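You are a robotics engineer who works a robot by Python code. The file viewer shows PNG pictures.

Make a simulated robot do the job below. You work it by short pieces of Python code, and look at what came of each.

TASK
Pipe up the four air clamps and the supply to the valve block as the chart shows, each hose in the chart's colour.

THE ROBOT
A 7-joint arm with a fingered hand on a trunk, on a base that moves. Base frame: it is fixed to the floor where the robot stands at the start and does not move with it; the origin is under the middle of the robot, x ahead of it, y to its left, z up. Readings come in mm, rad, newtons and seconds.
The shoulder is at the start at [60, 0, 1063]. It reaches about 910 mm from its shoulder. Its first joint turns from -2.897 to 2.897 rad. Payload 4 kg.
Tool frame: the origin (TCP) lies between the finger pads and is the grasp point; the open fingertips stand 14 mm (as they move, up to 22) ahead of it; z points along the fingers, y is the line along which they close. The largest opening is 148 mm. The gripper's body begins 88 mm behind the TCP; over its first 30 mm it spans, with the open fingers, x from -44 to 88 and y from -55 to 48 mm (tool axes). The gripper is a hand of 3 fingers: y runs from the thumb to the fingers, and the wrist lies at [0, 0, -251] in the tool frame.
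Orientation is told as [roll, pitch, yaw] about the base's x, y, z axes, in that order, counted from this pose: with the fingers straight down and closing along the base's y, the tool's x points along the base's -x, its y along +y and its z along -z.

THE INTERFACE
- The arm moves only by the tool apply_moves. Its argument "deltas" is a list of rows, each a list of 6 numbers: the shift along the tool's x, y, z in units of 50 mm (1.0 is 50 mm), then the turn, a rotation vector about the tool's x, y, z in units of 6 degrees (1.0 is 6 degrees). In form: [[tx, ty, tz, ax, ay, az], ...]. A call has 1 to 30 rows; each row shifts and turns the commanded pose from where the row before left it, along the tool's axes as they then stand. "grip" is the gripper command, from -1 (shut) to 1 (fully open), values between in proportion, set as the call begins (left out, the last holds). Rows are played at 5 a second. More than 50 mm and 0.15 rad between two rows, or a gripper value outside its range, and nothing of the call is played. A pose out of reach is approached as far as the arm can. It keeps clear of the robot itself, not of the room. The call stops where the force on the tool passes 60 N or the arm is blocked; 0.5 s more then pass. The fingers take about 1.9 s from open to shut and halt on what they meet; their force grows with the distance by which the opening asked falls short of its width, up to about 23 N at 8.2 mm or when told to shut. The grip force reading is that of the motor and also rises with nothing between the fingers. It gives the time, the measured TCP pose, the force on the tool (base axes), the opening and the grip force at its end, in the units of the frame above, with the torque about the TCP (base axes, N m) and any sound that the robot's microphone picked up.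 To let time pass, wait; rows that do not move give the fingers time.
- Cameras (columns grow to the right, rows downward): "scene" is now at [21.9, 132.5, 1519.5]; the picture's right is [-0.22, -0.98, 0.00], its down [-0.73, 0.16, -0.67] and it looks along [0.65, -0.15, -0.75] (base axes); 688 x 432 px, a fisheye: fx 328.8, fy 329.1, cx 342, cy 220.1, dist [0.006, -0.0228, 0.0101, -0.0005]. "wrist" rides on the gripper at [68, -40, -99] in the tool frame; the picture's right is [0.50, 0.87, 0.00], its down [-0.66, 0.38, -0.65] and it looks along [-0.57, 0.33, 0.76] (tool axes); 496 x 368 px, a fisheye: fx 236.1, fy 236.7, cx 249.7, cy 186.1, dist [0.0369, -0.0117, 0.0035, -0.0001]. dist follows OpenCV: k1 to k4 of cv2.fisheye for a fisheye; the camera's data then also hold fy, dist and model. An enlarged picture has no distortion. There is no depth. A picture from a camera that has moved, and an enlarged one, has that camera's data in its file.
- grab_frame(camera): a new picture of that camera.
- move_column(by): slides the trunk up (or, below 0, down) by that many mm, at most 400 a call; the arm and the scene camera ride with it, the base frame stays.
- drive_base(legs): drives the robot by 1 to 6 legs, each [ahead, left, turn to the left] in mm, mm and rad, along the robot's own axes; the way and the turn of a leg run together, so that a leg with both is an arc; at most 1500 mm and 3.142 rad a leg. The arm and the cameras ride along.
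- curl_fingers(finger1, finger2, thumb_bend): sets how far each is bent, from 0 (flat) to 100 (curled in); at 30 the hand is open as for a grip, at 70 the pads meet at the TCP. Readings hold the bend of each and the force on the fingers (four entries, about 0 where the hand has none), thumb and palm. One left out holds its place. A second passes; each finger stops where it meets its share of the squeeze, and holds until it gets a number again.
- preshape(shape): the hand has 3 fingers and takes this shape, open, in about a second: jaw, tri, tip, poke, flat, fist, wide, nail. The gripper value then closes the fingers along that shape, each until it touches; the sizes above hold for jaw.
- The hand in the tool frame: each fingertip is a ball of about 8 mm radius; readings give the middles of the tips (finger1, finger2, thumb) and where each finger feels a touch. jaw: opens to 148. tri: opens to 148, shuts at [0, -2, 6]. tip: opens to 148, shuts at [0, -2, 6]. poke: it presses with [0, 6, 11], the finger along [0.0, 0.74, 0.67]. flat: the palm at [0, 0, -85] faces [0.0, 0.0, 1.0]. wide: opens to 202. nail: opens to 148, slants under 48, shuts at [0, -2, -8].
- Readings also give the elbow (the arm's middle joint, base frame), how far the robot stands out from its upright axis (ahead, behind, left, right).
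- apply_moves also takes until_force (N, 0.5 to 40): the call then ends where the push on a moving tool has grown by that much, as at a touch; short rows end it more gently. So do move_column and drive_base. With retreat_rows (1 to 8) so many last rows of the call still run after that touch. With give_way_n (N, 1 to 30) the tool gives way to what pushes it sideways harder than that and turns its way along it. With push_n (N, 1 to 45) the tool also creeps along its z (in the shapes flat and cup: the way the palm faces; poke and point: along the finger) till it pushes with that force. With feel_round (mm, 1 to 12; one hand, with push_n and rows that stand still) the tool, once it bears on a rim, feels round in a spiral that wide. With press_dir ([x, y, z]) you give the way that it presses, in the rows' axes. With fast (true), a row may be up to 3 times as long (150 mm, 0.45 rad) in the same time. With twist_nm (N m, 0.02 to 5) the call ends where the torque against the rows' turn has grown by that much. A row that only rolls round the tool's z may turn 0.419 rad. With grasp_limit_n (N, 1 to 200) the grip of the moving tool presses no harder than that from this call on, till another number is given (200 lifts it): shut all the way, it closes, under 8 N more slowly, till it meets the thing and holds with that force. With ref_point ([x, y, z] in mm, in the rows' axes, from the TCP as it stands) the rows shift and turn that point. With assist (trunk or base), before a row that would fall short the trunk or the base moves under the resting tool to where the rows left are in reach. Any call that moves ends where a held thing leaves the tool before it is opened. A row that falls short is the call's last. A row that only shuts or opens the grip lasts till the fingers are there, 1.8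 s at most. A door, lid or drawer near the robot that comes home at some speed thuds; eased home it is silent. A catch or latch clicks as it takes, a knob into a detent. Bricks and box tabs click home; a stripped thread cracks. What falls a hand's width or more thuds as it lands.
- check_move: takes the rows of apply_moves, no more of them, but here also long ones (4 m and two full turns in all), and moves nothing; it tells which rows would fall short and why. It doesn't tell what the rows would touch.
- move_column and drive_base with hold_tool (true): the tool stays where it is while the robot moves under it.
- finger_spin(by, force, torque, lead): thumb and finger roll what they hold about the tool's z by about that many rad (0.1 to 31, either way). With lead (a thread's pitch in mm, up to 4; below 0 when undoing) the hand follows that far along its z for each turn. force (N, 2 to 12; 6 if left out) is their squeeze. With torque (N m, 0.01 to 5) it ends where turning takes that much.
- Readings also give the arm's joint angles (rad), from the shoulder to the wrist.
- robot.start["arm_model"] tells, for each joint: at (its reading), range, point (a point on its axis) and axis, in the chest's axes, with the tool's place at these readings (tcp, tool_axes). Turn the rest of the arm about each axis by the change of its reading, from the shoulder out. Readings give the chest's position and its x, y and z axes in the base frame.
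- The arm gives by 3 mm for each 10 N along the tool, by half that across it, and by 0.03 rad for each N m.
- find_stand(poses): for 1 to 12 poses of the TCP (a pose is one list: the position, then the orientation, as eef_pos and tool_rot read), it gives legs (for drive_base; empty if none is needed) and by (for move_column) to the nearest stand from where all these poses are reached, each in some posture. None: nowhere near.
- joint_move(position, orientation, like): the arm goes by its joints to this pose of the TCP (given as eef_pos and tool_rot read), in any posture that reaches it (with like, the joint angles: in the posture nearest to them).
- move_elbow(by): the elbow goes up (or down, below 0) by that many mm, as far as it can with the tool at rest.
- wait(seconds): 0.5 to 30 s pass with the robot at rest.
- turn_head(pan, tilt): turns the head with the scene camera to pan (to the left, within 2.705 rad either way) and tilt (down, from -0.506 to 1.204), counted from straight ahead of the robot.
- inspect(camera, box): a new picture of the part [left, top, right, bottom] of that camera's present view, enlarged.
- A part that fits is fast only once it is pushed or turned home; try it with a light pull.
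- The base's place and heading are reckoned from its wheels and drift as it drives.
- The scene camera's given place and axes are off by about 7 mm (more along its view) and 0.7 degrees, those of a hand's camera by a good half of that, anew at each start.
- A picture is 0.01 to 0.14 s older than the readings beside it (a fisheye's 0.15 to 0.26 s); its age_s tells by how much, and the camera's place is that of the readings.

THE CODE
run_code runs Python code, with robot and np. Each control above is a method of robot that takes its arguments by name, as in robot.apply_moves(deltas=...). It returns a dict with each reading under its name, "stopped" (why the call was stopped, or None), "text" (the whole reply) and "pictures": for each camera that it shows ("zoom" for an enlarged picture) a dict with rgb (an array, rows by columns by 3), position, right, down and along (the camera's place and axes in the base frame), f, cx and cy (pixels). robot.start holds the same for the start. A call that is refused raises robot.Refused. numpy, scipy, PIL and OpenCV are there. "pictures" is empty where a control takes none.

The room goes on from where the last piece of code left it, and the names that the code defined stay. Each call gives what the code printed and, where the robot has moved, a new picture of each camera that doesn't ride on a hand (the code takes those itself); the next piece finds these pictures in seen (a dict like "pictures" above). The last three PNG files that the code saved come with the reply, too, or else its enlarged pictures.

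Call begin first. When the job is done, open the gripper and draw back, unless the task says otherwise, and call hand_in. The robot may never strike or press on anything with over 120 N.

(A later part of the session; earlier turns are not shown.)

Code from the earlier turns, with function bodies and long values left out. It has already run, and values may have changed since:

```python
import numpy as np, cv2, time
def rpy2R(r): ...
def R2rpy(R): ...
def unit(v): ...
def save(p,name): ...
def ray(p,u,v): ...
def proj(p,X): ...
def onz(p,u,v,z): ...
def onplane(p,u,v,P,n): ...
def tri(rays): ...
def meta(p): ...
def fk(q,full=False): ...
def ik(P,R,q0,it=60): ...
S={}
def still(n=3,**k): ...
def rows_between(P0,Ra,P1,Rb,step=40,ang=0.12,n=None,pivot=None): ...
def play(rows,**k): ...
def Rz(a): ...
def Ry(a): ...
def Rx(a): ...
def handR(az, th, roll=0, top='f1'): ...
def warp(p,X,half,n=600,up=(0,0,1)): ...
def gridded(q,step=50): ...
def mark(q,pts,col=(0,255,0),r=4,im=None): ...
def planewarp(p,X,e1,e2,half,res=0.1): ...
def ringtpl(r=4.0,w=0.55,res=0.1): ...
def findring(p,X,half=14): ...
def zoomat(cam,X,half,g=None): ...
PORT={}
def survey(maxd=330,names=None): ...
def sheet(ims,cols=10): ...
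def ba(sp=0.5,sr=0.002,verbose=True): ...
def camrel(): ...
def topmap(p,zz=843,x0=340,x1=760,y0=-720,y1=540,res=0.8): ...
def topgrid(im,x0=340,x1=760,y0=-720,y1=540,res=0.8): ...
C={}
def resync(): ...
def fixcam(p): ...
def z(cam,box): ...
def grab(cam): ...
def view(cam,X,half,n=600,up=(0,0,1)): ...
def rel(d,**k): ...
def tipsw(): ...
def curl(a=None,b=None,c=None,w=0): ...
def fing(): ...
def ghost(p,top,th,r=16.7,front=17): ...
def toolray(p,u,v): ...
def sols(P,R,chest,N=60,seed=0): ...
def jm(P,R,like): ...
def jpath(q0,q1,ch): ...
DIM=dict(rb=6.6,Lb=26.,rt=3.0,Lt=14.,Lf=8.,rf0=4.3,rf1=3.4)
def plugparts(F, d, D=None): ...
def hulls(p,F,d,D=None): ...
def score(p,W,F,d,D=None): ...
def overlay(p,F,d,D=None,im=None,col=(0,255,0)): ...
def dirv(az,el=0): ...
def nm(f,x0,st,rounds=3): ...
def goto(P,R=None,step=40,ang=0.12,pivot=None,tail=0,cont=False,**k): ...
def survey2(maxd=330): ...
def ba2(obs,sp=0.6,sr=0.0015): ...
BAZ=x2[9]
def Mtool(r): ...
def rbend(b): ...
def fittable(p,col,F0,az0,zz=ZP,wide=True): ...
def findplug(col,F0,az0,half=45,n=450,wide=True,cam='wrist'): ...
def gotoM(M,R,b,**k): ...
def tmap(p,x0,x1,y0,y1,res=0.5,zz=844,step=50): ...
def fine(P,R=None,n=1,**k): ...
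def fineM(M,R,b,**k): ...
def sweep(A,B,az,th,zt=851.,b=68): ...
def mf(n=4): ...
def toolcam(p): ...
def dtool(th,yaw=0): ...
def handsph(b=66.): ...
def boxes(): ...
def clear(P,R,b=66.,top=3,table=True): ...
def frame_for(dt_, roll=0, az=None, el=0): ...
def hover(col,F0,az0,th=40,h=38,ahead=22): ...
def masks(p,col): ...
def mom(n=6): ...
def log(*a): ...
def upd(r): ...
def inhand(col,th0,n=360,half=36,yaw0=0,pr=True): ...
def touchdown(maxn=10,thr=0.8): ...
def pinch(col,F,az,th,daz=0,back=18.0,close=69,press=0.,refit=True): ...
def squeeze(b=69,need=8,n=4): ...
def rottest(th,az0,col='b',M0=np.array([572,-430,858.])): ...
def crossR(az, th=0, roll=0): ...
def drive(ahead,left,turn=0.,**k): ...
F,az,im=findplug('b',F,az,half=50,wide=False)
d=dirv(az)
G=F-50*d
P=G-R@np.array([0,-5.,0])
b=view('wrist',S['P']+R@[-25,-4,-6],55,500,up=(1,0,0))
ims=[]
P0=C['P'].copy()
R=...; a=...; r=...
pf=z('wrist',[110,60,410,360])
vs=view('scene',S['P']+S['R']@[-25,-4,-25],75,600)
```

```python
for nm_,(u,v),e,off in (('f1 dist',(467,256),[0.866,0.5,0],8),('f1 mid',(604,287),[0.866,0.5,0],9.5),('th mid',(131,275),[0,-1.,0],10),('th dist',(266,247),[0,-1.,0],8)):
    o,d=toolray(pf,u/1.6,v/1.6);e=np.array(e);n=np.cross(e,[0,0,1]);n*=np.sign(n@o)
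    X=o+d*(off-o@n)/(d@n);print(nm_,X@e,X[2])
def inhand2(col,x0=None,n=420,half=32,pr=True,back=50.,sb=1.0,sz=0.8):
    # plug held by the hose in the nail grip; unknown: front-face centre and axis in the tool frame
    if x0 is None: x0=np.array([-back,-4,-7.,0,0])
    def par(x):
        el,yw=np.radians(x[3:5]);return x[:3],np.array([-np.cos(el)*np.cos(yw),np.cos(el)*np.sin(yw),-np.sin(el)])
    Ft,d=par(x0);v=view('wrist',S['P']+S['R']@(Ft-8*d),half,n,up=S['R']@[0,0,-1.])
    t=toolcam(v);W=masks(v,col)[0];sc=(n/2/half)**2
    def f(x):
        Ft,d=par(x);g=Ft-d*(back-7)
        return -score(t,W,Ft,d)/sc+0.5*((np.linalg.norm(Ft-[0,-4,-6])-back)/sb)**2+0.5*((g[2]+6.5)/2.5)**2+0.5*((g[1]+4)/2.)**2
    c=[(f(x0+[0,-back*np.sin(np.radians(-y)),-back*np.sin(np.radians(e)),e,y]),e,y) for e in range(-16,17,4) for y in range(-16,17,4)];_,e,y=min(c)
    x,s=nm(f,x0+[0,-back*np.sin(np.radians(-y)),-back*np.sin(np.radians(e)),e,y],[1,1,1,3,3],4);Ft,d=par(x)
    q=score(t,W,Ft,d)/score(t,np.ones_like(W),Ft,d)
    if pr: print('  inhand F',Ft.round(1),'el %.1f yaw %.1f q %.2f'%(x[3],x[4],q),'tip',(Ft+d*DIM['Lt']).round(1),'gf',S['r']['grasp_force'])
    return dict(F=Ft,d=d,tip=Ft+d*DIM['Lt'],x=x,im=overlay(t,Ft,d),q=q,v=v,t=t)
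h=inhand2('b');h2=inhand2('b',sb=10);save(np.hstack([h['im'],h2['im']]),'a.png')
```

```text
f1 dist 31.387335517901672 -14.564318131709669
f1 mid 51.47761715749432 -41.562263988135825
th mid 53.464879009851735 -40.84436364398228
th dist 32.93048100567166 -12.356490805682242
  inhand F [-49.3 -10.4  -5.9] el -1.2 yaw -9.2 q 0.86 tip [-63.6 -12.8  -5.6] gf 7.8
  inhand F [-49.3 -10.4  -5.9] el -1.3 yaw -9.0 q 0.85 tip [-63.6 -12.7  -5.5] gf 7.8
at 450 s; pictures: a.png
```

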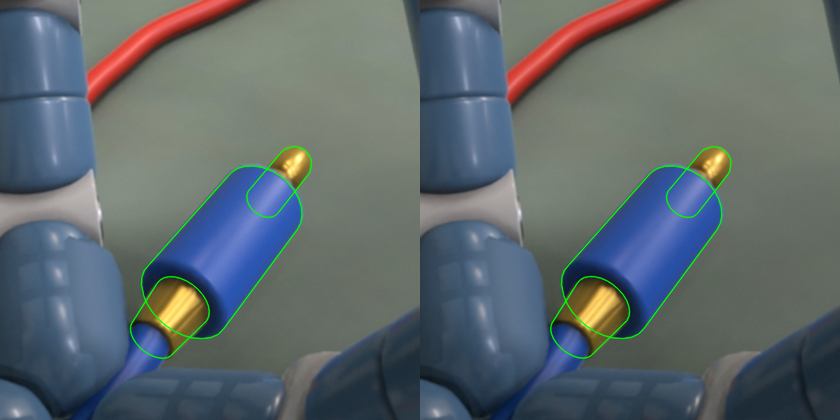

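```python
def handsph(b=10.):
    # nail shape; b = radius of the fingertips
    s=[]
    def chain(pts,rs,n=3):
        for (a,ra),(c,rc) in zip(zip(pts,rs),zip(pts[1:],rs[1:])):
            for t in np.linspace(0,1,n+1): s.append(np.r_[np.array(a)*(1-t)+np.array(c)*t,ra*(1-t)+rc*t])
    Z=np.array([0,0,1.])
    for e in ([0.866,0.5,0],[-0.866,0.5,0],[0,-1,0]):
        e=np.array(e,float)
        chain([e*b-8*Z,e*(b+21.5)-14*Z,e*(52.5+(b-10)*0.6)-41*Z,e*40-88*Z],[8,9.5,11.5,12])
        s.append(np.r_[e*30-105*Z,19]);s.append(np.r_[e*26-122*Z,20])
    s.append([73,-42,-105,17]);s.append([45,-26,-112,15])
    for zz,rr in((-118,33),(-150,40),(-175,42),(-205,42),(-235,46),(-255,50)): s.append([0,0,zz,rr])
    return np.array(s)
def frame_for(dt_,roll=0,az=None,el=0):
    a=unit(dt_);l=unit(np.array([0,1.,0])-a*a[1]);u=np.cross(a,l)
    return Rz(BAZ if az is None else az)@Ry(-el)@Rx(roll)@np.c_[a,l,u].T
for n in ('4O','CO','CS'):
  for back in (50,56):
    for t in (0,6,12):
        el,yw=np.radians([-t,-9]);d=np.array([-np.cos(el)*np.cos(yw),np.cos(el)*np.sin(yw),-np.sin(el)])
        Ft=np.array([0,-2.5,-7])+d*back;R=frame_for(d)
        print(n,back,t,clear(PORT[n]-R@Ft,R,b=10,top=2))
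```

```text
4O 50 0 [(-1.9, 'block', (-45, 26, -41)), (7.3, 'sol', (-42, 24, -57))]
4O 50 6 [(1.9, 'block', (-45, 26, -41)), (12.1, 'sol', (-45, 26, -41))]
4O 50 12 [(6.0, 'block', (-45, 26, -41)), (13.8, 'sol', (-45, 26, -41))]
4O 56 0 [(4.1, 'block', (-45, 26, -41)), (13.3, 'sol', (-42, 24, -57))]
4O 56 6 [(7.9, 'block', (-45, 26, -41)), (17.2, 'sol', (-45, 26, -41))]
4O 56 12 [(12.0, 'block', (-45, 26, -41)), (19.5, 'sol', (-45, 26, -41))]
CO 50 0 [(-17.6, 'hanC', (0, 0, -150)), (-12.2, 'padC', (0, 0, -150))]
CO 50 6 [(-2.7, 'hanC', (0, 0, -150)), (2.3, 'padC', (-23, 13, -122))]
CO 50 12 [(7.8, 'clC', (-45, 26, -41)), (12.1, 'hanC', (0, 0, -150))]
CO 56 0 [(-11.6, 'hanC', (0, 0, -150)), (-6.2, 'padC', (0, 0, -150))]
CO 56 6 [(3.3, 'hanC', (0, 0, -150)), (7.7, 'padC', (-23, 13, -122))]
CO 56 12 [(13.4, 'clC', (-45, 26, -41)), (18.1, 'hanC', (0, 0, -150))]
CS 50 0 [(-10.3, 'hanC', (0, 0, -118)), (-3.3, 'padC', (-26, 15, -105))]
CS 50 6 [(-5.5, 'hanC', (-26, 15, -105)), (1.5, 'padC', (-26, 15, -105))]
CS 50 12 [(2.5, 'hanC', (-26, 15, -105)), (7.8, 'clC', (-45, 26, -41))]
CS 56 0 [(-6.6, 'hanC', (-26, 15, -105)), (-0.8, 'padC', (-26, 15, -105))]
CS 56 6 [(-0.8, 'hanC', (-26, 15, -105)), (6.1, 'padC', (-26, 15, -105))]
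CS 56 12 [(8.2, 'hanC', (-26, 15, -105)), (13.4, 'clC', (-45, 26, -41))]
at 450 s; pictures: none, as the robot has not moved
```

```python
def opengrip(g=-0.62,n=6): return still(n,grip=g)
goto([572,-415,850],crossR(-82),tail=1);rel([0,0,-12],step=1.5,until_force=3)
opengrip();rel([0,0,40],cont=True)
goto([420,-520,1050],crossR(-60))
def overview(name='a.png',x0=330,x1=720,y0=-730,y1=540,res=0.85):
    g=grab('scene');acc=topmap(g,844,x0,x1,y0,y1,res)
    for yc in np.linspace(y0+170,y1-170,4):
        c=proj(g,np.array([[x,y,844] for x in(x0,x1) for y in (yc-175,yc+175)]));lo=c.min(0);hi=c.max(0);m=(lo+hi)/2;h=(hi-lo).max()/2
        try: p=z('scene',[max(0,m[0]-h),max(0,m[1]-h),min(688,m[0]+h),min(432,m[1]+h)])
        except robot.Refused: continue
        t=topmap(p,844,x0,x1,y0,y1,res);u0=max(0,int((y1-yc-170)/res));u1=int((y1-yc+170)/res)
        k=(t[:,u0:u1].min(2)>8);acc[:,u0:u1][k]=t[:,u0:u1][k]
    save(topgrid(acc,x0,x1,y0,y1,res),name)
overview()
```

```text
STOP: stopped in row 8: the force on the tool changed by as much a
at 458 s; pictures: scene, a.png
```

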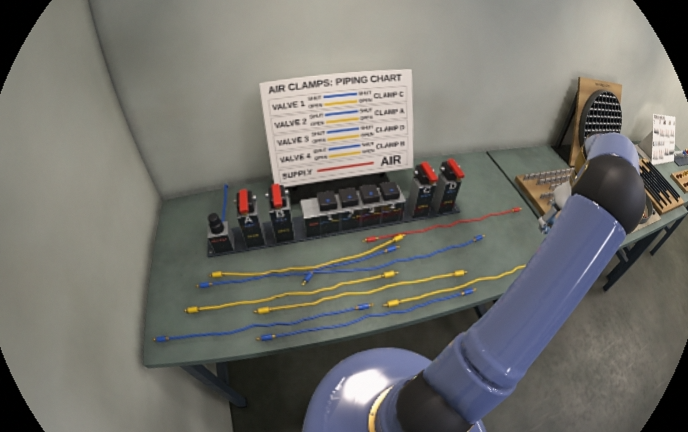

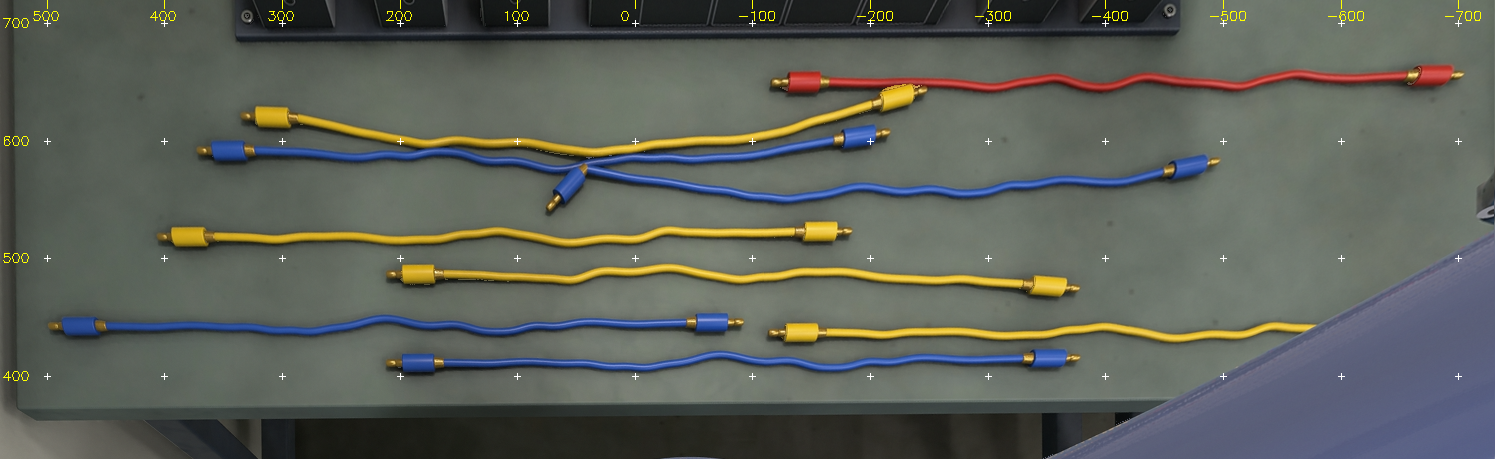

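```python
a=view('scene',[570,45,846],70,600,up=(1,0,0));b=view('scene',[620,-190,846],70,600,up=(1,0,0));save(np.hstack([a['rgb'],b['rgb']]),'a.png')
```

```text
at 458 s; pictures: a.png
```

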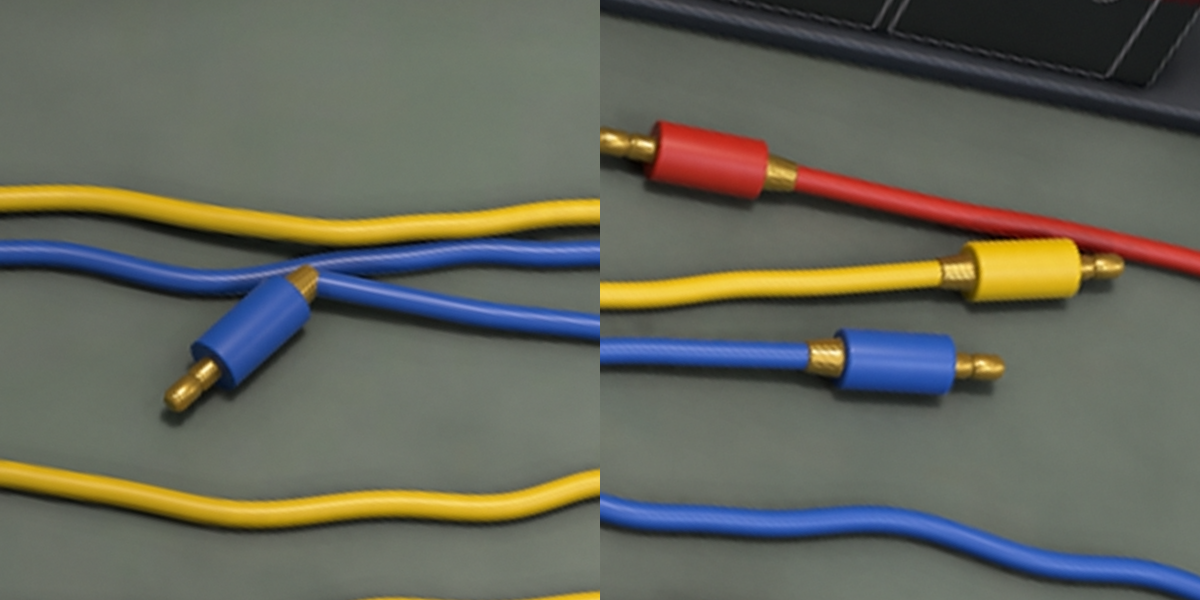

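```python
def hoseat(v,col,F,az,back,zz=845.5,lat=11):
    # follow the hose from the ferrule back to 'back' mm behind the front face
    W=masks(v,col)[0];d=dirv(az);p=np.array([F[0],F[1],zz])-d*35;pts=[p];s=35
    while s<back+14:
        p=p-d*3;s+=3;n=np.array([-d[1],d[0],0]);g=np.arange(-6,6.01,0.2)
        m=proj(v,p+g[:,None]*n).astype(np.float32);w=cv2.remap(W,m[None,:,0],m[None,:,1],cv2.INTER_NEAREST)[0]
        k=w>0
        if 4.5<k.sum()*0.2<9.5:
            p=p+n*g[k].mean();pts.append(p)
            if len(pts)>4: d=unit(pts[-5]-pts[-1])
    pts=np.array(pts);dist=np.linalg.norm(pts[:,:2]-F[:2],axis=1);k=np.abs(dist-back)<15
    if k.sum()<3: print('  hose not traced');return np.array([F[0],F[1],zz])-dirv(az)*back,az,pts
    A=np.c_[np.ones(k.sum()),dist[k]-back];c=np.linalg.lstsq(A,pts[k],rcond=None)[0]
    return c[0],np.degrees(np.arctan2(-c[1][1],-c[1][0])),pts
def nail_at(G,az,t=0.,lim=8,g=-0.68,roll=0,lift=14):
    # G: point on the hose; hand leans back by t
    R=crossR(az,t,roll);piv=np.array([0,-4.5,-8.]);P=np.array([G[0],G[1],847.5])-R@piv
    cl=clear(P,R,b=20,table=False,top=1)
    if cl[0][0]<15: print('  clear',cl)
    assert cl[0][0]>2
    still(3,grip=g)
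    goto(P+[0,0,25],R,step=20,tail=2,cont=True);ex=18*np.sin(np.radians(abs(t)))
    fine(P+[0,0,8+ex],R)
    rel([0,0,-12-ex],step=1.2,until_force=3);zt=tipsw()[:,2]
    if t>3:
        still(4,grip=-0.8);rel([0,0,-3],step=0.6,until_force=2)
    f=mf(3)
    r=upd(robot.apply_moves(deltas=[[0]*6]*9,grip=-1,grasp_limit_n=lim,push_n=3));resync()
    print('  nail tips z',zt.round(1),'->',tipsw()[:,2].round(1),'f',f.round(1),'w',r['gripper_width'],'gf',r['grasp_force'])
    if lift:
        rel([0,0,lift],step=4,tail=2,cont=True);print('  lifted w',S['r']['gripper_width'],'gf',S['r']['grasp_force'],S['r']['finger forces'])
def look_root(col,F0,az0,back,h=890,off=35):
    R=crossR(az0);goto(np.r_[(np.array([F0[0],F0[1],0])-dirv(az0)*off)[:2],h],R,tail=2,cont=True)
    F,az,im=findplug(col,F0,az0,half=50)
    goto(np.r_[(F-dirv(az)*(back-14))[:2],872],crossR(az),tail=2)
    v=view('wrist',F-dirv(az)*30,65,560,up=(1,0,0));F,az,q=fittable(v,col,F,az,wide=False)
    G,azh,pts=hoseat(v,col,F,az,back);print('  F',F.round(1),'az %.1f q %.2f'%(az,q),'G',G.round(1),'azh %.1f'%azh)
    return F,az,G,azh,mark(v,[G],col=(255,0,255),r=8,im=mark(v,pts,r=2,im=overlay(v,F,dirv(az))))
def put_down():
    rel([0,0,852-C['P'][2]],step=15,cont=True);rel([0,0,-14],step=1.5,until_force=3);opengrip(-0.66);rel([0,0,40],step=12,cont=True)
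drive(0,-190)
still(3,grip=-0.6)
F,az,G,azh,im=look_root('b',[578,-478],-78,55);save(im,'a.png')
```

```text
base [71.7, -256.0, -0.005]  [414.0, 340.0, 322.0, 512.0]
plug [ 576.108 -464.553  847.   ] -79.1 q 0.81
  F [ 576.2 -464.5  847. ] az -79.0 q 0.76 G [ 565.2 -410.6  845.5] azh -77.8
at 464 s; pictures: scene, a.png
```

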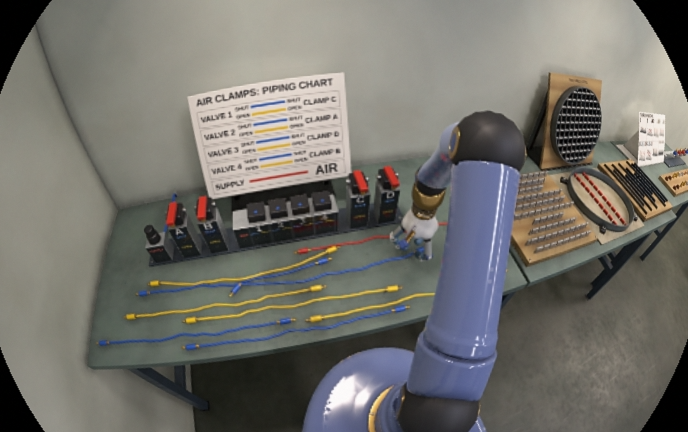

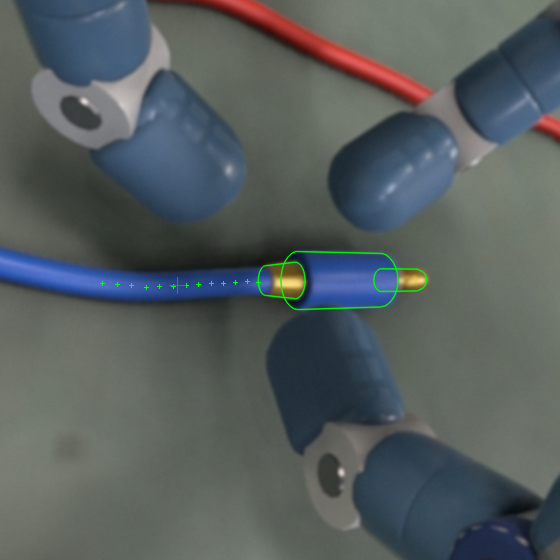

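```python
nail_at(G,azh,t=12)
x0=np.array([-55*np.cos(.2),-6,-7+55*np.sin(.2),-12,0])
h=inhand2('b',x0=x0,back=55);save(h['im'],'a.png')
```

```text
STOP: stopped in row 12: the force on the tool changed by as much 
STOP: stopped in row 2: the force on the tool changed by as much a
  nail tips z [848.8 854.5 852. ] -> [847.7 850.8 850.2] f [-0.2 -0.2  1.1] w 0.1 gf 8.1
  lifted w 0.1 gf 7.8 [0.0, 0.1, 0.0, 0.1, 0.1, 0.1]
  inhand F [-49.7  -4.9  19.3] el -32.7 yaw 0.1 q 0.64 tip [-61.9  -4.9  27.2] gf 7.8
at 477 s; pictures: scene, a.png
```

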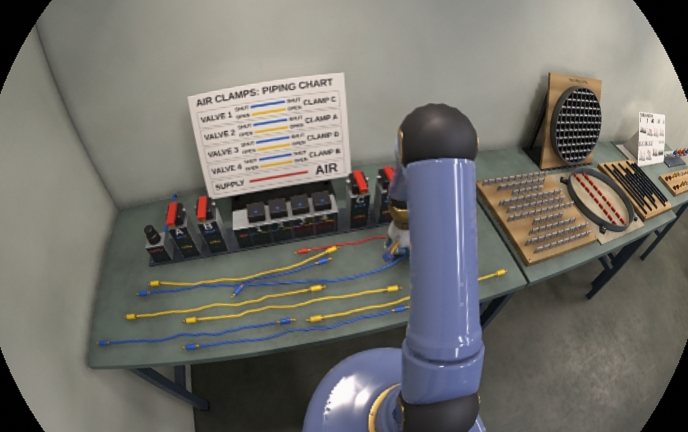

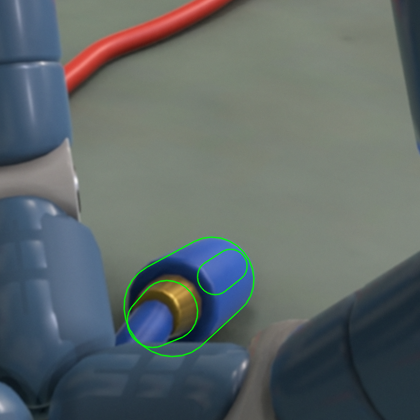

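```python
opengrip(-0.6);rel([0,0,15])
F,az,G,azh,im=look_root('b',F,az,70)
nail_at(G,azh,t=0,lift=25)
h=inhand2('b',back=70);save(np.hstack([cv2.resize(im,(420,420)),h['im']]),'a.png')
if S['r']['gripper_width']>2:
    goto([570,-585,C['P'][2]],crossR(-88),step=20,tail=2);h=inhand2('b',back=70)
```

```text
plug [ 560.35  -467.115  847.   ] -79.3 q 0.16
  F [ 565.1 -469.7  847. ] az -71.3 q 0.71 G [ 557.  -400.2  845.5] azh -81.9
STOP: stopped in row 10: the force on the tool changed by as much 
  nail tips z [850.1 848.7 848.6] -> [847.  846.9 847. ] f [-0.2 -0.1  1.5] w 5.8 gf 7.8
  lifted w 6.1 gf 8.3 [0.0, 0.0, 0.1, 0.0, 0.0, 0.0]
  inhand F [-65.7  -7.2  17.3] el -22.4 yaw -7.0 q 0.38 tip [-79.   -8.8  22.8] gf 8.3
  inhand F [-61.7  -4.   23.6] el -23.0 yaw -4.7 q 0.91 tip [-75.   -5.1  29.2] gf 8.1
at 495 s; pictures: scene, a.png
```

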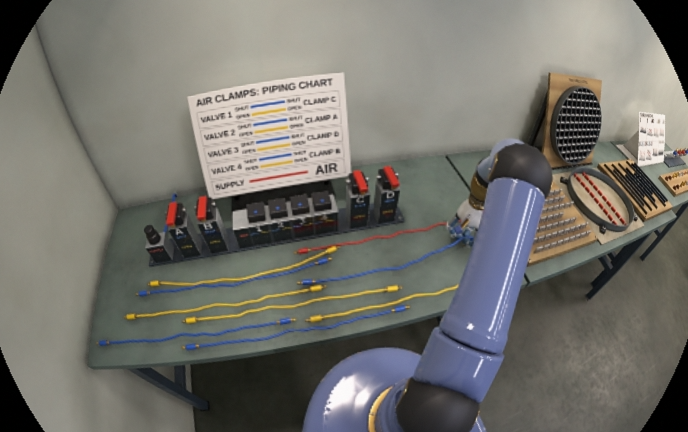

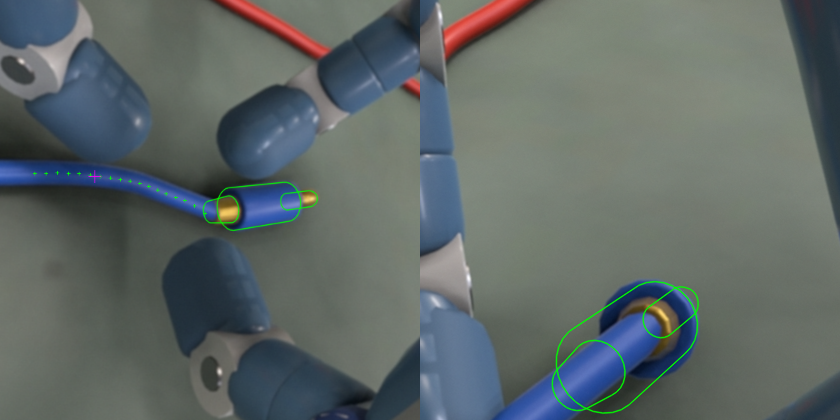

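```python
ims=[]
def side(half=70,n=450): return view('scene',S['P']+S['R']@[-45,-4,5],half,n)['rgb']
def wv(half=55,n=450): return view('wrist',S['P']+S['R']@[-45,-4,5],half,n,up=S['R']@[0,0,-1.])['rgb']
ims+=[wv()]
goto([540,-480,880],crossR(20),step=20,tail=2);ims+=[wv(),side()]
rel([0,0,40],tail=3);ims+=[wv(),side()]
save(sheet(ims,3),'a.png')
```

```text
at 500 s; pictures: scene, a.png
```

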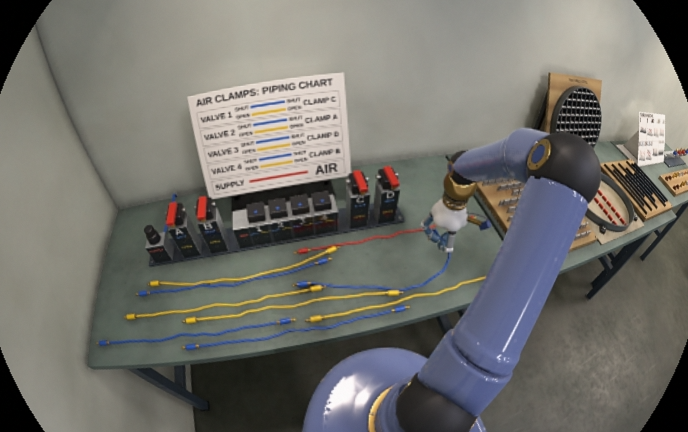

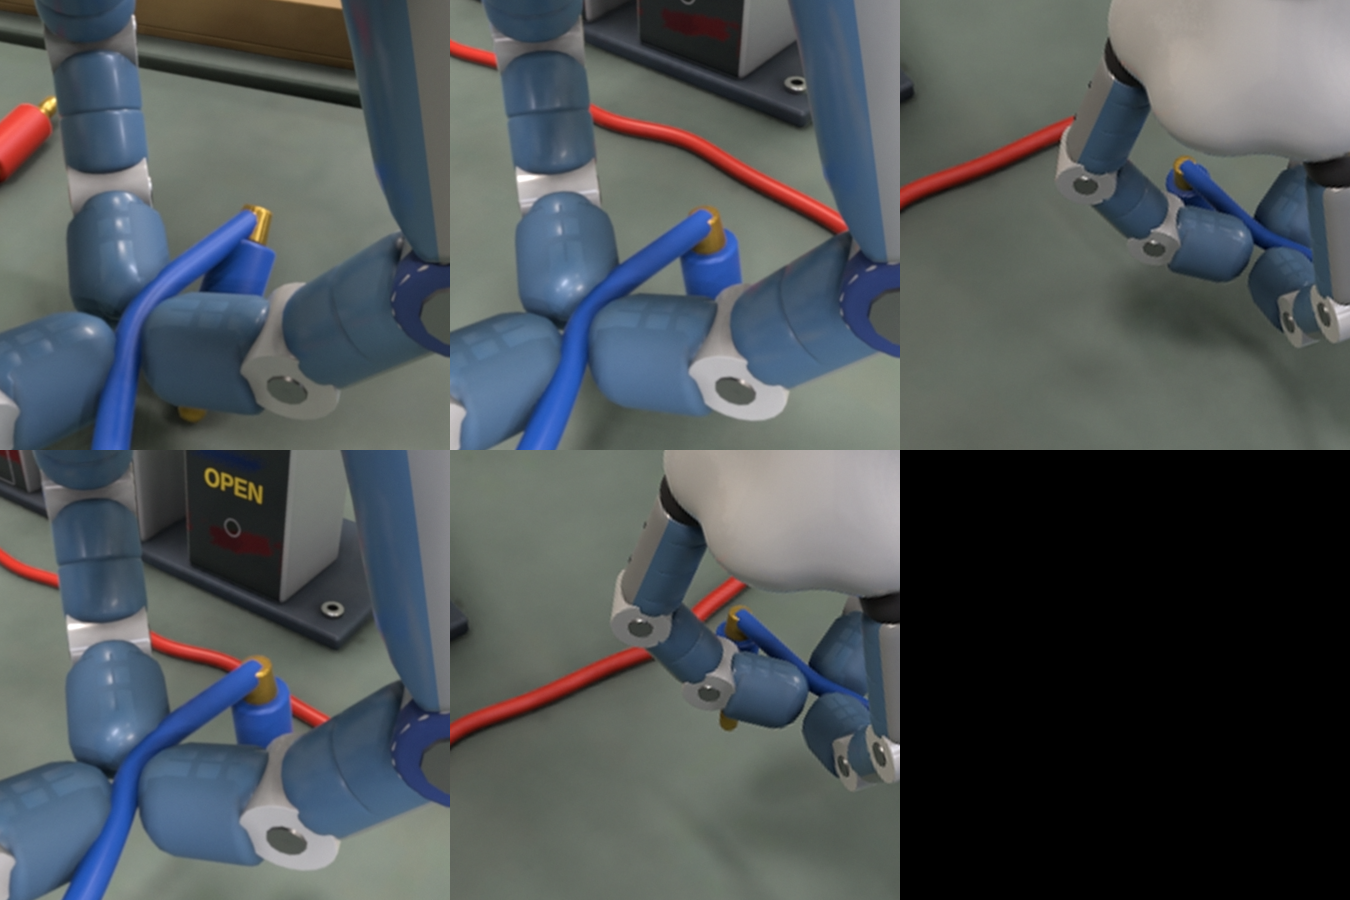

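```python
goto([565,-600,915],crossR(-88),step=20,tail=4)
goto([565,-610,882],step=6,tail=2);a=wv()
goto([565,-580,850],step=4,tail=2);b=wv()
rel([0,0,-12],step=1.5,until_force=3);opengrip(-0.6);rel([0,0,30],step=12,cont=True,tail=3)
F,az,im=findplug('b',[565,-650],-88,half=70)
save(np.hstack([a,b,im]),'a.png')
```

```text
STOP: stopped in row 8: the force on the tool changed by as much a
plug [ 560.792 -652.136  847.   ] -87.4 q 0.74
at 518 s; pictures: scene, a.png
```

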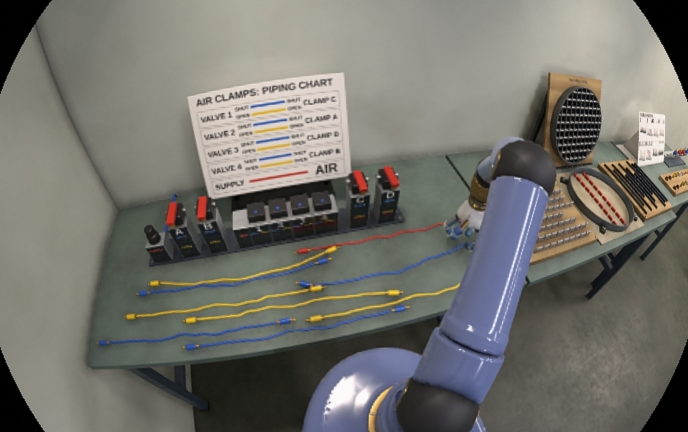

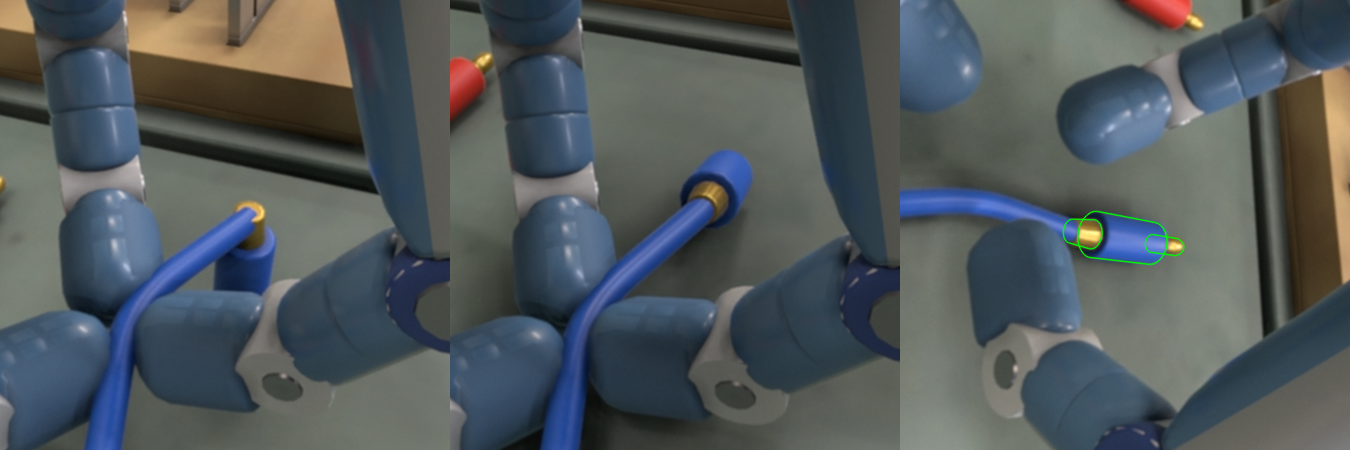

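```python
F,az,G,azh,im=look_root('b',F,az,49)
nail_at(G,azh,t=0,lift=20)
h=inhand2('b',back=49);save(np.hstack([cv2.resize(im,(420,420)),h['im'],cv2.resize(wv(),(420,420))]),'a.png')
```

```text
plug [ 560.652 -651.893  847.   ] -87.2 q 0.71
  F [ 560.1 -652.9  847. ] az -86.7 q 0.75 G [ 560.3 -603.9  845.5] azh -95.7
STOP: stopped in row 10: the force on the tool changed by as much 
  nail tips z [847.6 849.1 848. ] -> [847.8 848.1 848. ] f [ 0.5 -0.4  1.5] w 6.4 gf 8.0
  lifted w 6.3 gf 7.5 [0.0, 0.0, 0.1, 0.0, 0.0, 0.0]
  inhand F [-48.6  -4.   -0.6] el -8.8 yaw -3.5 q 0.75 tip [-62.9  -4.9   1.6] gf 7.5
at 530 s; pictures: scene, a.png
```

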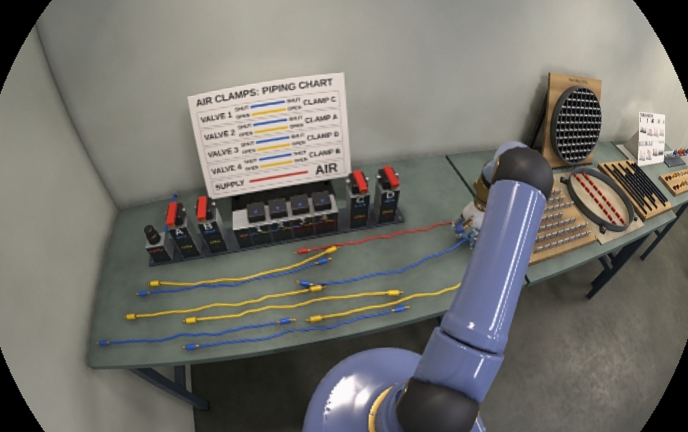

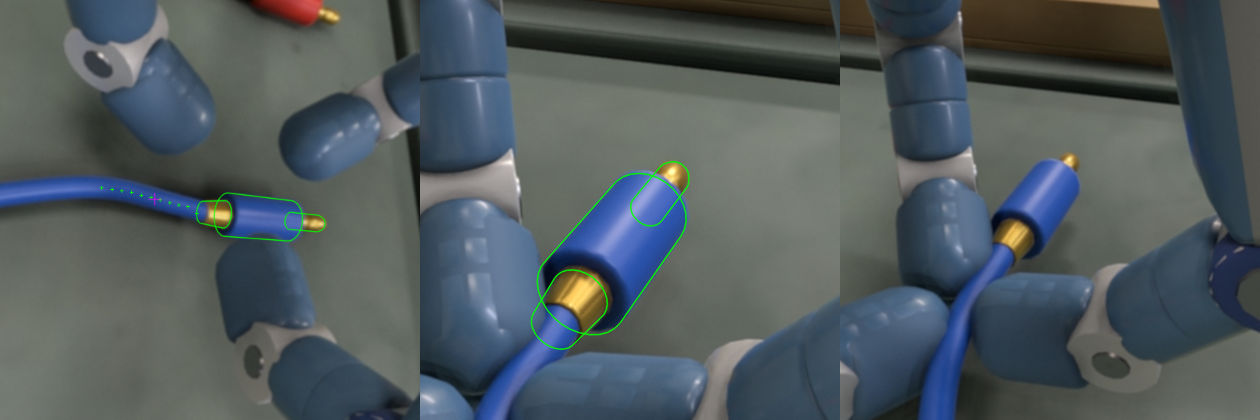

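```python
rel([0,0,15],tail=2)
goto([560,-590,C['P'][2]],crossR(-20),tail=3)
h=inhand2('b',back=49);vs=view('scene',S['P']+S['R']@[-35,-4,-5],50,420)
Fw=S['P']+S['R']@h['F'];ims=[h['im'],overlay(vs,Fw,S['R']@h['d'])]
# pitch the tip down and press it on the table
Rq=crossR(-88,-25);goto([560,-600,900],Rq,tail=3);h=inhand2('b',back=49,x0=h['x']);f0=mf(5)
tipw=S['P']+S['R']@h['tip'];rel([0,0,846-tipw[2]],step=8,tail=2)
for i in range(3):
    rel([0,0,-3]);print(i,mf(5)-f0);h=inhand2('b',back=49,x0=h['x'])
ims.append(h['im'])
rel([0,0,20],tail=2);h=inhand2('b',back=49,x0=h['x'])
save(np.hstack(ims),'a.png')
```

```text
inhand F [-48.5  -5.1   0.4] el -8.3 yaw -5.6 q 0.82 tip [-62.7  -6.5   2.5] gf 8.4
  inhand F [-48.9  -4.1  -0.4] el -9.8 yaw -2.9 q 0.84 tip [-63.2  -4.8   2.1] gf 8.3
0 [-0.17 -0.15  0.03]
  inhand F [-48.2  -4.   -0.5] el -9.5 yaw -2.9 q 0.84 tip [-62.5  -4.7   1.9] gf 7.8
1 [0.09 0.02 0.03]
  inhand F [-48.6  -4.1  -2.8] el -6.5 yaw -2.8 q 0.85 tip [-63.   -4.8  -1.1] gf 8.3
2 [-0.06 -0.07 -0.15]
  inhand F [-48.4  -4.4  -5. ] el -3.5 yaw -3.0 q 0.86 tip [-62.9  -5.1  -4.1] gf 7.8
  inhand F [-48.2  -4.2  -0.7] el -9.7 yaw -3.1 q 0.83 tip [-62.4  -5.    1.7] gf 8.4
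at 547 s; pictures: scene, a.png
```

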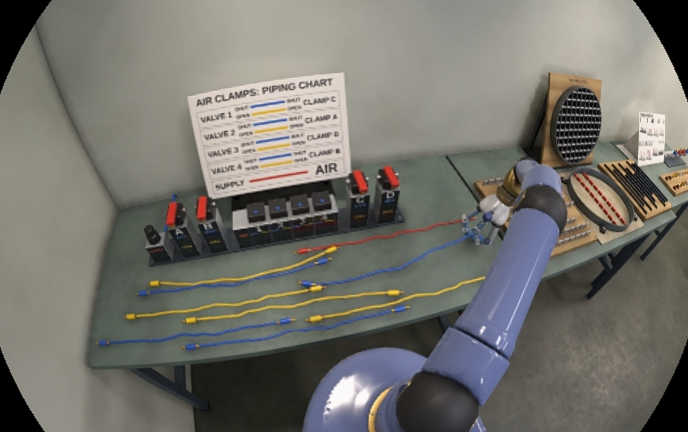

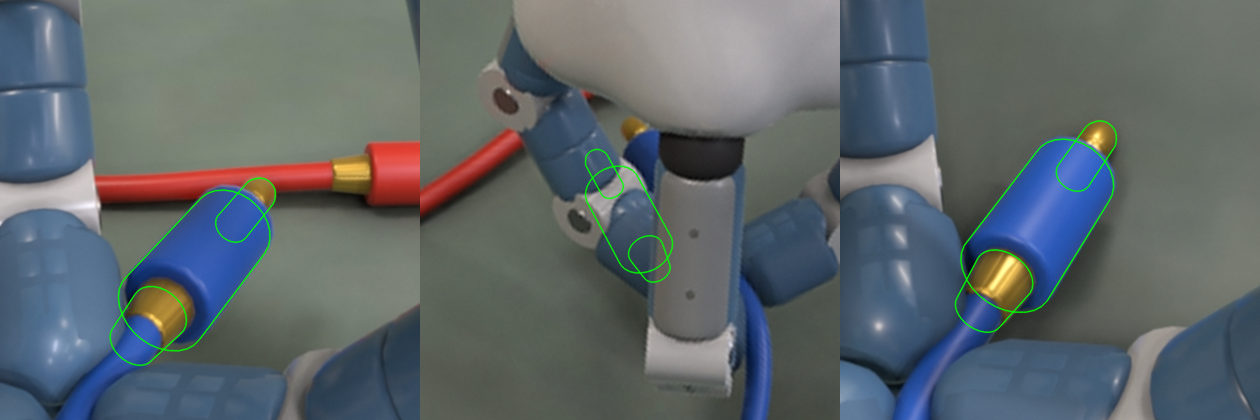

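```python
goto([570,-560,870],crossR(-88),step=15,tail=1)
put_down()
goto([400,-560,1080],crossR(-60))
drive(0,200)
overview()
```

```text
STOP: stopped in row 10: the force on the tool changed by as much 
base [72.5, -57.3, -0.012]  [399.0, 340.0, 323.0, 356.0]
at 561 s; pictures: scene, a.png
```

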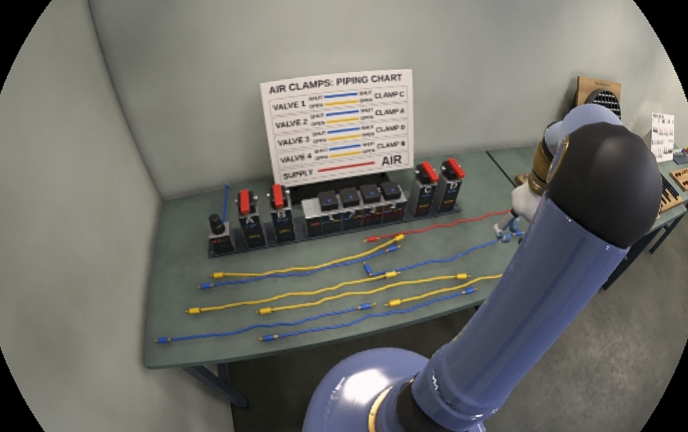

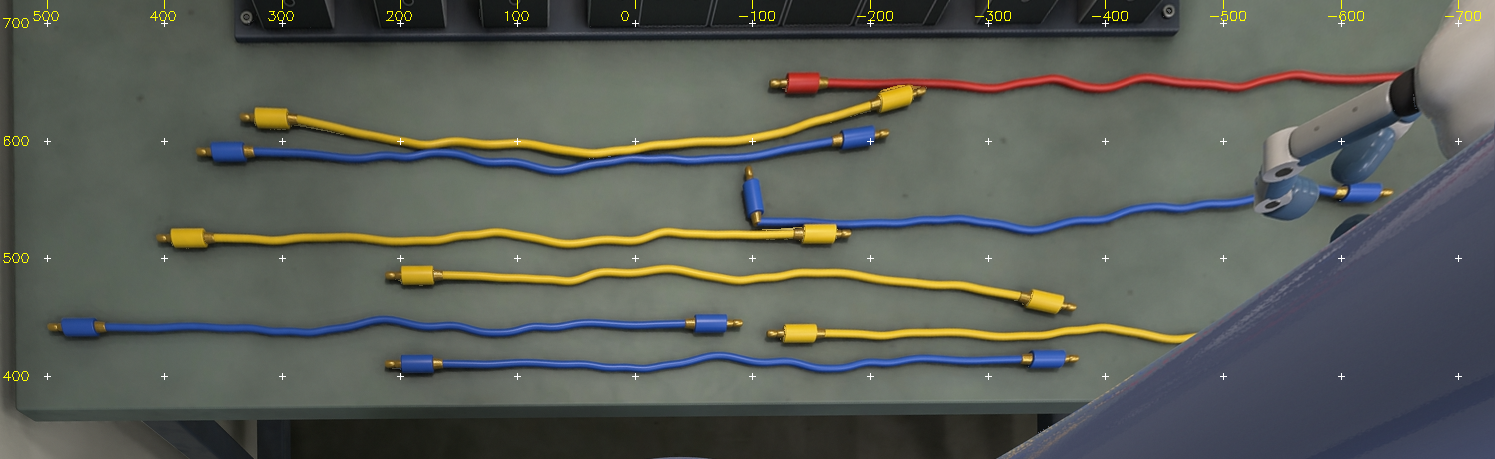

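```python
def base_to(x,y):
    bx,by,bh=S['r']['robot x, y, heading'];d=Rz(-np.degrees(bh))@np.array([x-bx,y-by,0])
    return drive(d[0],d[1],-bh)
def vgoto(x,y,zz,az,t=0,**k):
    # upright hand; turn the short way in yaw as given by az (degrees, continuous)
    a0=np.degrees(R2rpy(C['R'])[2]);n=max(1,int(np.ceil(abs(az-a0)/100)));P0=C['P'].copy();P1=np.array([x,y,zz],float)
    for i in range(1,n+1):
        r=goto(P0+(P1-P0)*i/n,crossR(a0+(az-a0)*i/n,t),tail=2 if i==n else 0,cont=True,**k)
    return r
vgoto(480,-100,1000,0)
base_to(70,130)
vgoto(560,330,900,75);print(S['q'],S['r']['elbow'])
F,az,im=findplug('b',[592,365],90,half=80,n=560);save(im,'a.png')
```

```text
base [65.0, 140.8, 0.01]  [476.0, 341.0, 322.0, 301.0]
[ 0.077  0.782  0.654  1.77  -0.635  0.812 -1.981] [386.5, 144.9, 1354.7]
plug [581.486 360.222 847.   ] 92.1 q 0.38
at 568 s; pictures: scene, a.png
```

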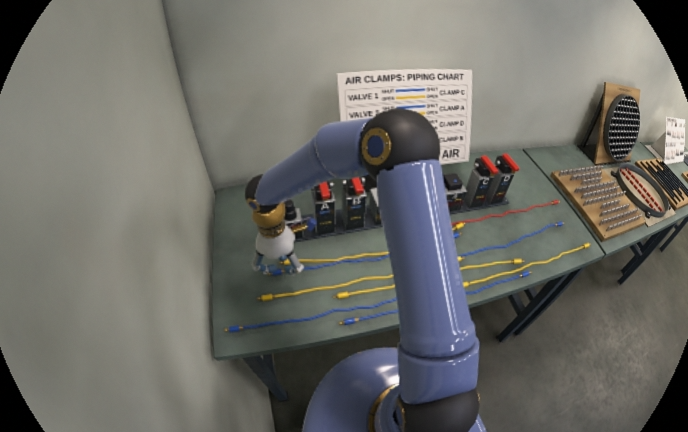

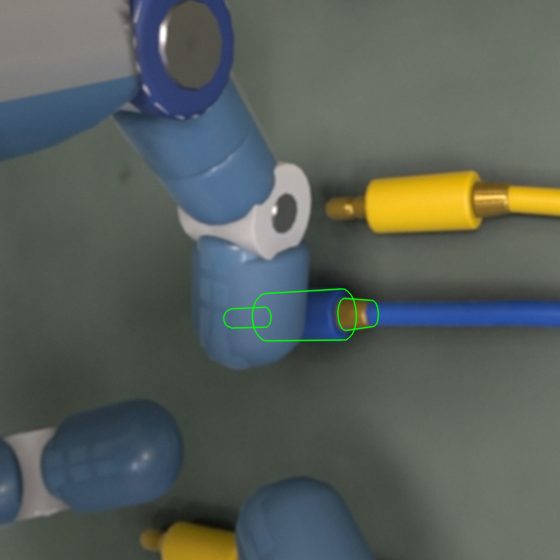

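```python
vgoto(582,345,885,90)
Fy,azy,im1=findplug('y',[612,322],88)
F,az,im2=findplug('b',F,az,wide=False);save(np.hstack([im1,im2]),'a.png')
G=F-dirv(az)*10;print(G,Fy+dirv(azy)*14.5)
if G[1]-(Fy+dirv(azy)*14.5)[1]>10:
    nail_at(G,az,g=-0.58,lift=8);fing()
    if S['r']['gripper_width']>4:
        vgoto(560,420,C['P'][2],95,step=15);vgoto(552,478,C['P'][2],90,step=15);print(S['r']['gripper_width'],S['r']['elbow'])
        rel([0,0,-12],step=1.5,until_force=3);opengrip(-0.58);rel([0,-5,50],step=12,cont=True)
```

```text
plug [611.131 325.849 847.   ] 88.3 q 0.96
plug [582.581 361.459 847.   ] 90.9 q 0.84
[582.729 351.46  847.   ] [611.551 340.342 847.   ]
STOP: stopped in row 10: the force on the tool changed by as much 
  nail tips z [847.  846.6 846.6] -> [848.  847.3 847.8] f [0.2 0.4 2.1] w 18.6 gf 5.7
  lifted w 18.6 gf 5.5 [1.5, 3.8, 0.0, 0.1, 5.3, 0.0]
bend [72.0, 72.0, 57.0] ff [1.5, 3.8, 0.0, 0.1, 5.3, 0.0] tips [[12.5, 7.2, -8.6], [-13.0, 7.0, -8.4], [-0.4, -18.0, -8.9]] w 18.6 gf 5.5 F [0.1, 0.1, 0.2]
18.4 [414.1, 241.6, 1277.0]
STOP: stopped in row 8: the force on the tool changed by as much a
at 589 s; pictures: scene, a.png
```

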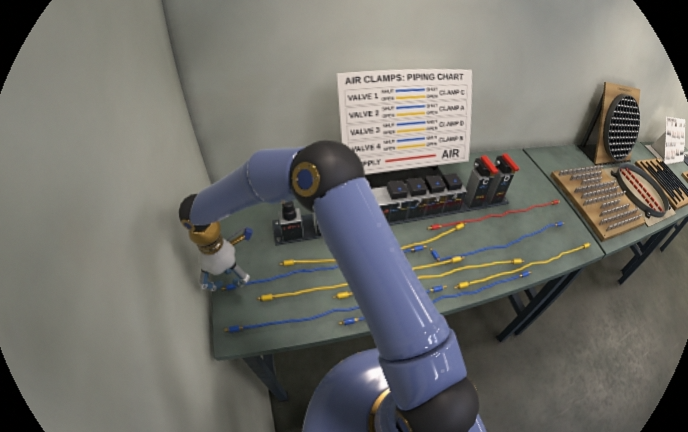

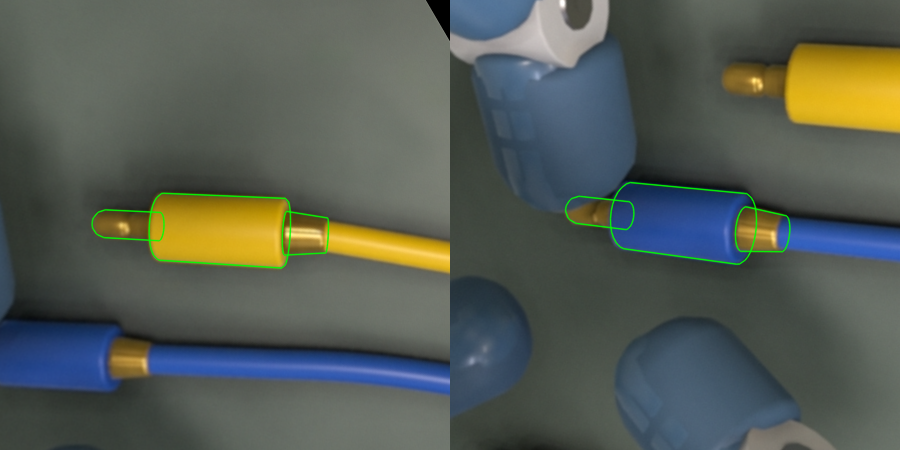

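```python
vgoto(500,300,960,30);base_to(70,-80)
vgoto(590,-170,930,-65)
save(tmap(grab('wrist'),480,700,-330,0),'a.png')
F,az,G,azh,im=look_root('y',[632,-212],-70,50);save(im,'b.png')
```

```text
base [67.9, -87.3, -0.001]  [492.0, 341.0, 324.0, 326.0]
plug [ 632.79  -220.621  847.   ] -74.5 q 0.73
  F [ 632.7 -221.   847. ] az -74.6 q 0.97 G [ 620.1 -172.6  845.5] azh -75.0
at 598 s; pictures: scene, a.png, b.png
```

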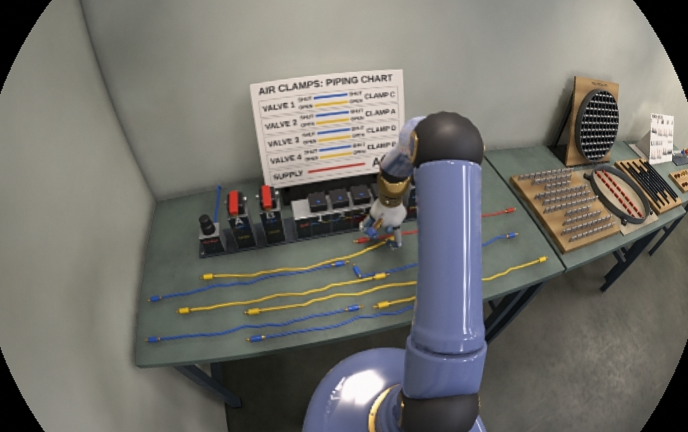

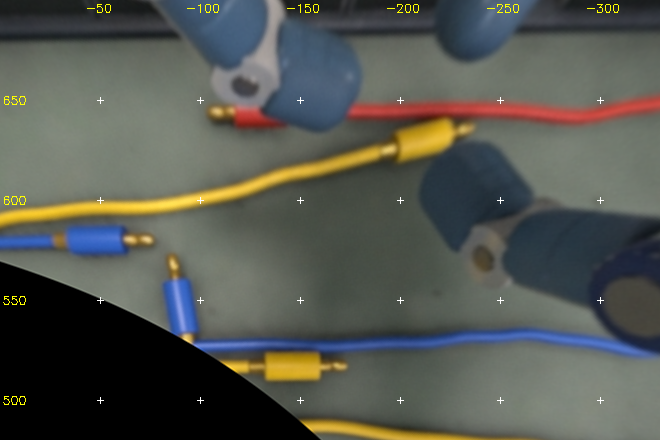

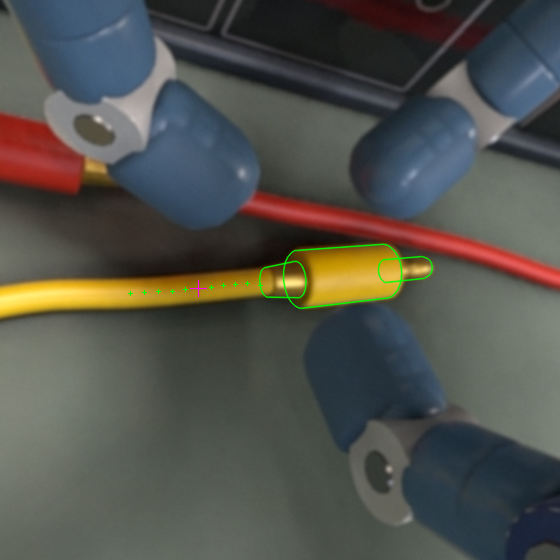

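```python
def groove(G,az,path,g=-0.93,zt=851.5):
    R=crossR(az);piv=np.array([0,-3.,-8.]);P=np.array([G[0],G[1],zt])-R@piv
    still(5,grip=g);goto(P+[0,0,22],R,tail=2,cont=True);fine(P+[0,0,8],R)
    rel([0,0,-9.5],step=1.0,until_force=2.5);print('  groove z',tipsw()[:,2].round(1),mf(3).round(1))
    for x,y,a in path:
        R=crossR(a);P=np.array([x,y,0])-R@piv;P[2]=C['P'][2];goto(P,R,step=5,ang=0.06,cont=True)
    rel([0,0,35],step=10,cont=True)
groove(G,azh,[(592,-176,-84)])
still(4,grip=-0.6)
F,az,G,azh,im=look_root('y',[603,-222],-70,50);save(im,'b.png')
```

```text
STOP: stopped in row 9: the force on the tool changed by as much a
  groove z [852.9 853.2 853.4] [-0.4  0.   2.3]
plug [ 576.933 -197.299  847.   ] 16.2 q 0.89
  hose not traced
  F [ 576.1 -200.   847. ] az 16.6 q 0.81 G [ 528.2 -214.3  845.5] azh 16.6
at 613 s; pictures: scene, b.png
```

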